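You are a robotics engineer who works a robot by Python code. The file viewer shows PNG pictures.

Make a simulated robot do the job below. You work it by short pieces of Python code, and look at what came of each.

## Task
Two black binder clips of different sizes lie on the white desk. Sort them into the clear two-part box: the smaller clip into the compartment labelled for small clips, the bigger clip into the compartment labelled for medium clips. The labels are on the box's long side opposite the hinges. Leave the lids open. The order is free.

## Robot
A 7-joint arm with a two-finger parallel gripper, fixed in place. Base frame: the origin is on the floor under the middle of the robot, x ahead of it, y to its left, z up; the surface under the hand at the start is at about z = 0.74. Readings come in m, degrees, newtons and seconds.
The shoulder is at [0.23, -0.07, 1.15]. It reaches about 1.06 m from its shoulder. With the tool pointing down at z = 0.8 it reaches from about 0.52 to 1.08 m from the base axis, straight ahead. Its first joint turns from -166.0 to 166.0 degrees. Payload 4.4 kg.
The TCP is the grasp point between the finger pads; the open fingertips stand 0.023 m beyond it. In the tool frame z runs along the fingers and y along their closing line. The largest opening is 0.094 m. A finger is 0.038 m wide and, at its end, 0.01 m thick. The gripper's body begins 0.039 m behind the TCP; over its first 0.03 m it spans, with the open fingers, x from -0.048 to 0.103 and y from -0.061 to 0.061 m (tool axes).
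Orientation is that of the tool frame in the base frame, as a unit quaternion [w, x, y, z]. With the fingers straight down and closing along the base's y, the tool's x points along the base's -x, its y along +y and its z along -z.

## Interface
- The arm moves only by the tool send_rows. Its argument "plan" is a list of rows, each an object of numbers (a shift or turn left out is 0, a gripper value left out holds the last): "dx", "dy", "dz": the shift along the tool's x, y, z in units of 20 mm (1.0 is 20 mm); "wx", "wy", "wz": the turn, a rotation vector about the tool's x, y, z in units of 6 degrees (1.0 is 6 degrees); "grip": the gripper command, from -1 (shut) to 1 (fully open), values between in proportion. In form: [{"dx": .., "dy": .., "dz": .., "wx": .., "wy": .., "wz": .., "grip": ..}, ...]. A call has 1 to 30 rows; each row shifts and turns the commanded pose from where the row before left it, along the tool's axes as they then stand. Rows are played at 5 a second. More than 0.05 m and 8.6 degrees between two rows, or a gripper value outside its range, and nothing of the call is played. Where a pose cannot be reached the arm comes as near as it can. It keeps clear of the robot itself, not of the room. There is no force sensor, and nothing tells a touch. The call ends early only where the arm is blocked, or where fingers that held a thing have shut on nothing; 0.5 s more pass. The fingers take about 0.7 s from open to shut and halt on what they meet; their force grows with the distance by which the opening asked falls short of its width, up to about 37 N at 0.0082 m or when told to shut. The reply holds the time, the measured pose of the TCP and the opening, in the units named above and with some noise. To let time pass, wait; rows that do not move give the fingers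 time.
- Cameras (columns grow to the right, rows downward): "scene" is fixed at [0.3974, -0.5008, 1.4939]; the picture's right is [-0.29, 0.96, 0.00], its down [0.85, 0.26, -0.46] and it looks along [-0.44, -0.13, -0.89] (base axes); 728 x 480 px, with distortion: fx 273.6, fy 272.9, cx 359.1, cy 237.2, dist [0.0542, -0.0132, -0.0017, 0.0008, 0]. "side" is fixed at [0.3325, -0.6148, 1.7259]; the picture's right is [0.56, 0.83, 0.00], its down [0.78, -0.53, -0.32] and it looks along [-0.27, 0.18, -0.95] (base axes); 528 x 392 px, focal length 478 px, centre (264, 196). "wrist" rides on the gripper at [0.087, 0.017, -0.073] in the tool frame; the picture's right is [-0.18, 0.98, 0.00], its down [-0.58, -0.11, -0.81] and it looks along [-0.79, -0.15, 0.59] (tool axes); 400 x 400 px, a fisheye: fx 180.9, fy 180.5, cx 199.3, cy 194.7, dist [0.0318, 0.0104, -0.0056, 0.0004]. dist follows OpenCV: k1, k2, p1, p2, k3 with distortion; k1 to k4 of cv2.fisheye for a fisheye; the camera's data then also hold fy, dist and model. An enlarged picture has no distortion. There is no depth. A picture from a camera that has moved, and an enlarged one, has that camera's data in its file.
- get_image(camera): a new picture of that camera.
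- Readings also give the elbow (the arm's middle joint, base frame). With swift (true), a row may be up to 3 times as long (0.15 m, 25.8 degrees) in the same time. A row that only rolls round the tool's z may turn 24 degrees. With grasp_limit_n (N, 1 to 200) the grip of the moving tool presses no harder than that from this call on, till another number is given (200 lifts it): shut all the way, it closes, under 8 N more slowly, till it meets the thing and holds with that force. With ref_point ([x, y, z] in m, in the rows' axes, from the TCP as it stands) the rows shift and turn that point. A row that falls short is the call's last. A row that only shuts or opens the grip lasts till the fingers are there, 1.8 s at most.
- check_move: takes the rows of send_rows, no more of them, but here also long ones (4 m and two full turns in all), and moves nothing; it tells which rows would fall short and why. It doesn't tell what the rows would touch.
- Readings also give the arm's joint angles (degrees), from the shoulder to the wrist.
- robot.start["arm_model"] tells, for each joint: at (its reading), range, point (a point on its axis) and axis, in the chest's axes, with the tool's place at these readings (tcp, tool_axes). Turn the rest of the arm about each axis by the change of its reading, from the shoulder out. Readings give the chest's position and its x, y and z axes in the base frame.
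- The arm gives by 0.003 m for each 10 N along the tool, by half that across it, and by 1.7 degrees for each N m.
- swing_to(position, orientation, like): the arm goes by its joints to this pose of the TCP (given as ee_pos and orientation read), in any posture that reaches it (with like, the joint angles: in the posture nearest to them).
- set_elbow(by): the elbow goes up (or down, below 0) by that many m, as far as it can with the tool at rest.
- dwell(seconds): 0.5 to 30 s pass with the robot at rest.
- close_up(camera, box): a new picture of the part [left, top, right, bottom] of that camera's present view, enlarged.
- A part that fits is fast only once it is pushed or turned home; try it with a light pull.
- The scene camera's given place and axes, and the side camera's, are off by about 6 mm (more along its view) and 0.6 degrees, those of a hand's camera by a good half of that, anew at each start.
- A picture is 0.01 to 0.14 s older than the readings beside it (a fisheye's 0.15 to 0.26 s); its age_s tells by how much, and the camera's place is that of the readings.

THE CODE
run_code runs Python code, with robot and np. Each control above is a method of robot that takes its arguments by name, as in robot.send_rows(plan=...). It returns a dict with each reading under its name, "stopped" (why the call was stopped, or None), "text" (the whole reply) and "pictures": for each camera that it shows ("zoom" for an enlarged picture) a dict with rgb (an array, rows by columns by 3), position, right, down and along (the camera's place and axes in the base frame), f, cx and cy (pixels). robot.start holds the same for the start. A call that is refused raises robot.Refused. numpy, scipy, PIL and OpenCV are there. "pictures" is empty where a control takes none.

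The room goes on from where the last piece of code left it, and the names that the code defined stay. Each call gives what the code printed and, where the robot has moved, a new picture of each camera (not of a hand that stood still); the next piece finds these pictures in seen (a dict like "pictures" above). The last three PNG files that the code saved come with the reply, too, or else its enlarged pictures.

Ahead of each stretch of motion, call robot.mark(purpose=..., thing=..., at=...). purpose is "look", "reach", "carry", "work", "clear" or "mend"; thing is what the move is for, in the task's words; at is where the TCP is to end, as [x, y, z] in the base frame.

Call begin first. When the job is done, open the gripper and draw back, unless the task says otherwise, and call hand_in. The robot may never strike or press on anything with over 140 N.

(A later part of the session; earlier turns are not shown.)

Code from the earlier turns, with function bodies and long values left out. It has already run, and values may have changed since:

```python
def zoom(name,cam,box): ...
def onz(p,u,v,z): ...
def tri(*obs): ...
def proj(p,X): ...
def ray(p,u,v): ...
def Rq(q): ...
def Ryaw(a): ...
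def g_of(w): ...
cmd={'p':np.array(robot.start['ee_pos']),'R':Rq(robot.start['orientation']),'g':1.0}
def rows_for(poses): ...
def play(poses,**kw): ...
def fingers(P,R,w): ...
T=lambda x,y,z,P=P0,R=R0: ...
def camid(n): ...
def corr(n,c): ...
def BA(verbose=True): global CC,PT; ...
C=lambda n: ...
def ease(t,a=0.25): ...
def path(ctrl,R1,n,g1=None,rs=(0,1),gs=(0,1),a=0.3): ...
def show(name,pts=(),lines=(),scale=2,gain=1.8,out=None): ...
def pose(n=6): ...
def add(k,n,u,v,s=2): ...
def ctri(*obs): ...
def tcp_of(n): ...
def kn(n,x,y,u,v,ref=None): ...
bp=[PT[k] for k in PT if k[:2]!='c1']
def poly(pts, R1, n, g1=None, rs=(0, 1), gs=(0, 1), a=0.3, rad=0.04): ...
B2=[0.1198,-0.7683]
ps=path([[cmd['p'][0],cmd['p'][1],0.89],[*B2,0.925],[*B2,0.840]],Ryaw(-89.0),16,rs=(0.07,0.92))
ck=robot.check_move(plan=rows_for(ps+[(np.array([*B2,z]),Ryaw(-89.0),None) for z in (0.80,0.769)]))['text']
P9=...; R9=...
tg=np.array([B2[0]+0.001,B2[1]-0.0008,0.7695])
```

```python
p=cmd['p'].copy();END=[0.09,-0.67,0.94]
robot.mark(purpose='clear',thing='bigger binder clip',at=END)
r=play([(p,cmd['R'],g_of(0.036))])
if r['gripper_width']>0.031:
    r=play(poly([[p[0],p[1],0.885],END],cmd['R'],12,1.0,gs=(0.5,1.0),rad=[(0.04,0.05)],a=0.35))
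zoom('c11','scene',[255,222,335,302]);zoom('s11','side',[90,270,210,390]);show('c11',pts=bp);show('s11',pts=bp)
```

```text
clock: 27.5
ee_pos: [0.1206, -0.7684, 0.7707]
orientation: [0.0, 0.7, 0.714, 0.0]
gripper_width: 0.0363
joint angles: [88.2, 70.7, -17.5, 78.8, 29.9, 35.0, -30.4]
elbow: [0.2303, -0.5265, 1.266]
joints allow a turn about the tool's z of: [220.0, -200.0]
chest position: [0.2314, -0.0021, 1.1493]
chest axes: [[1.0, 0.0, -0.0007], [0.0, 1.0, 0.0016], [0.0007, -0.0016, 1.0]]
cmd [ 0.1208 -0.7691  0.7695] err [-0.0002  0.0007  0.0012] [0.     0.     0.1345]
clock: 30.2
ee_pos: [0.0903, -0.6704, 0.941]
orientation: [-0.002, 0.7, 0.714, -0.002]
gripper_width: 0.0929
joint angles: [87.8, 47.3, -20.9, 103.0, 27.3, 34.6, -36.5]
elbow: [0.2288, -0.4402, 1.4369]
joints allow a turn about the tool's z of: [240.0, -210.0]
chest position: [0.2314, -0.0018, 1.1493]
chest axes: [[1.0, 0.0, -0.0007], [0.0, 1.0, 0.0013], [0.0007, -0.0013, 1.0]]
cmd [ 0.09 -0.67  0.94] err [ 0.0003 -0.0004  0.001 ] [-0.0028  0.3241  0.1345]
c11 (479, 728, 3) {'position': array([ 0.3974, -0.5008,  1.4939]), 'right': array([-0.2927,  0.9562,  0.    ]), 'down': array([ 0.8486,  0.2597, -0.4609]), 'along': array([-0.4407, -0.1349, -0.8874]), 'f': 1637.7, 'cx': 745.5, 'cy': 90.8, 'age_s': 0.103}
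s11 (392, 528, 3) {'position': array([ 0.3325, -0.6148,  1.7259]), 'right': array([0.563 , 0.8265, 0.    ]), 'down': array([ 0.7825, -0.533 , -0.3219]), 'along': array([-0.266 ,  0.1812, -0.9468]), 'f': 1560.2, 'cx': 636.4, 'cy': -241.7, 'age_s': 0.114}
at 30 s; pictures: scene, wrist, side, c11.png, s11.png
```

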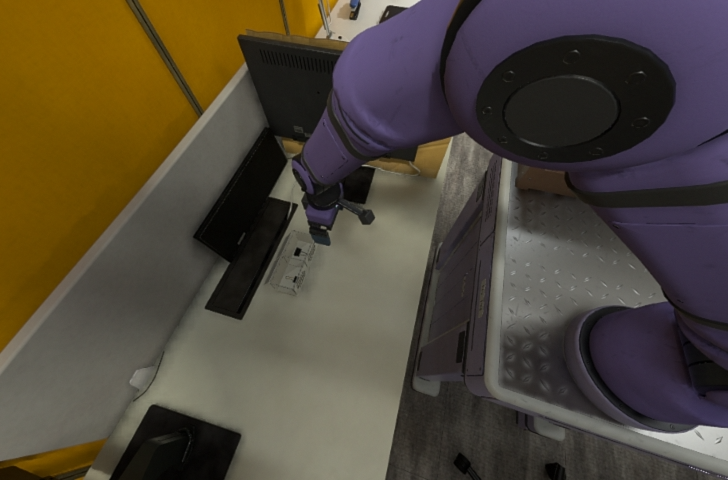

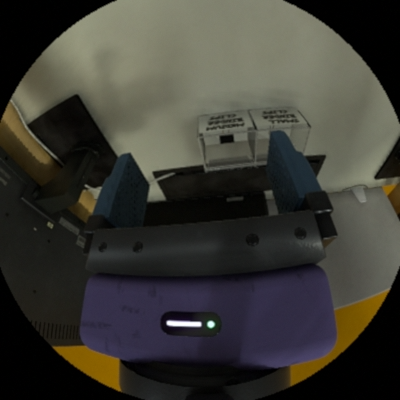

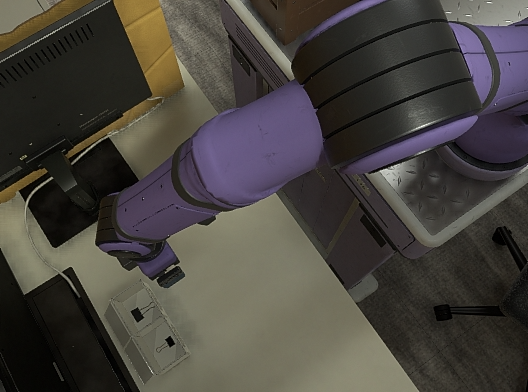

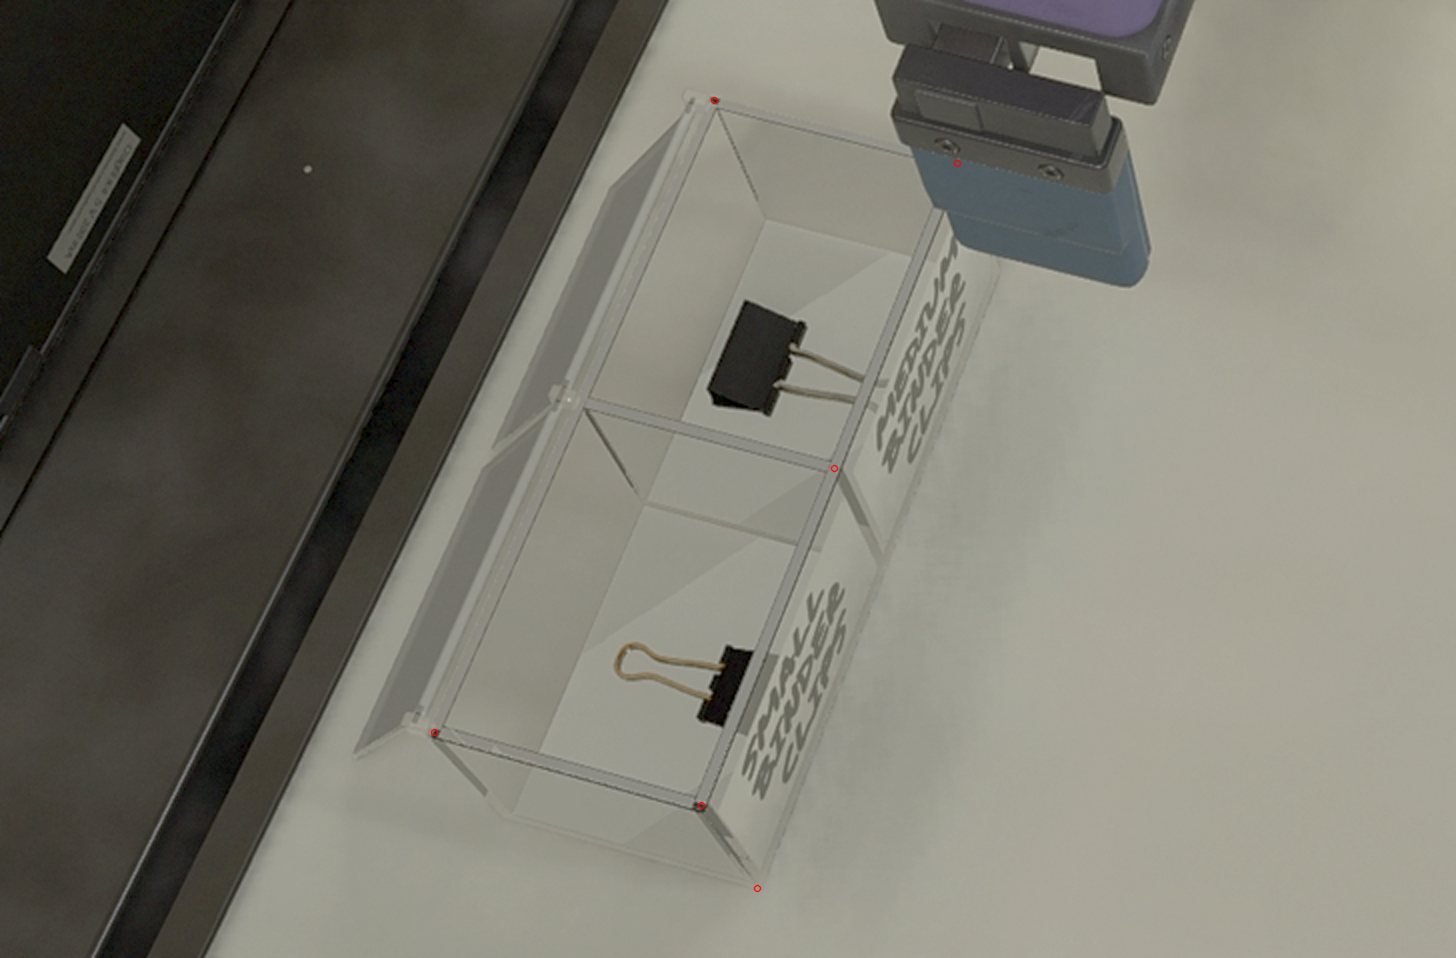

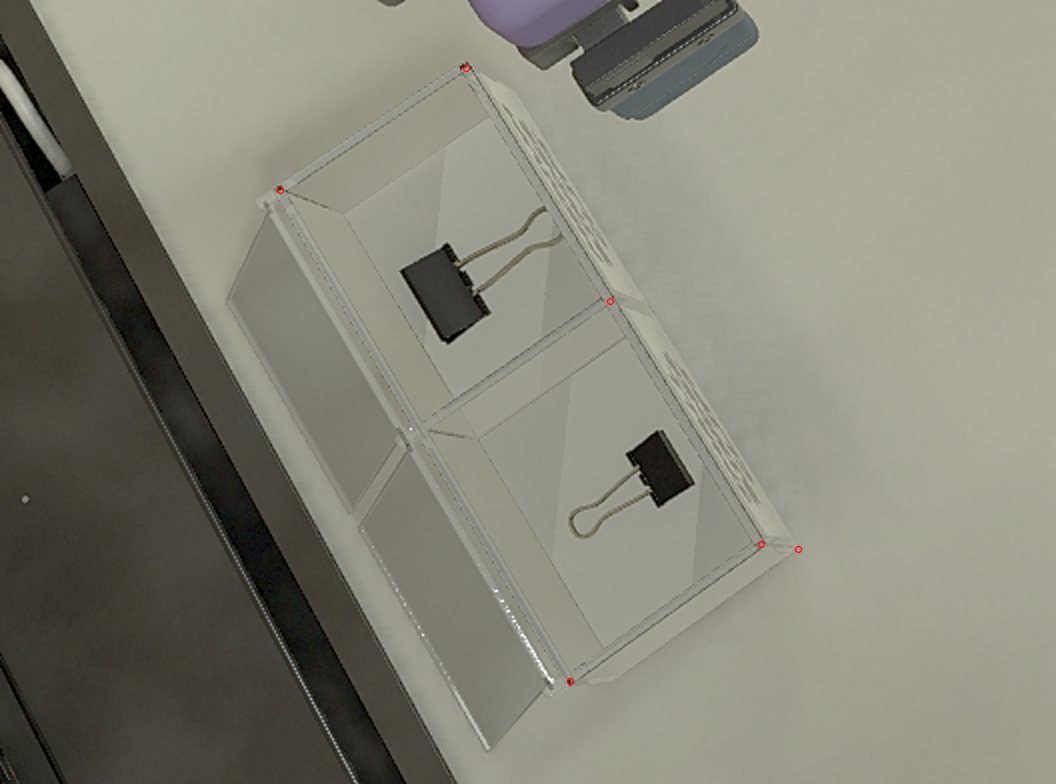

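Request:
hand_in()

```text
Handed in.
```

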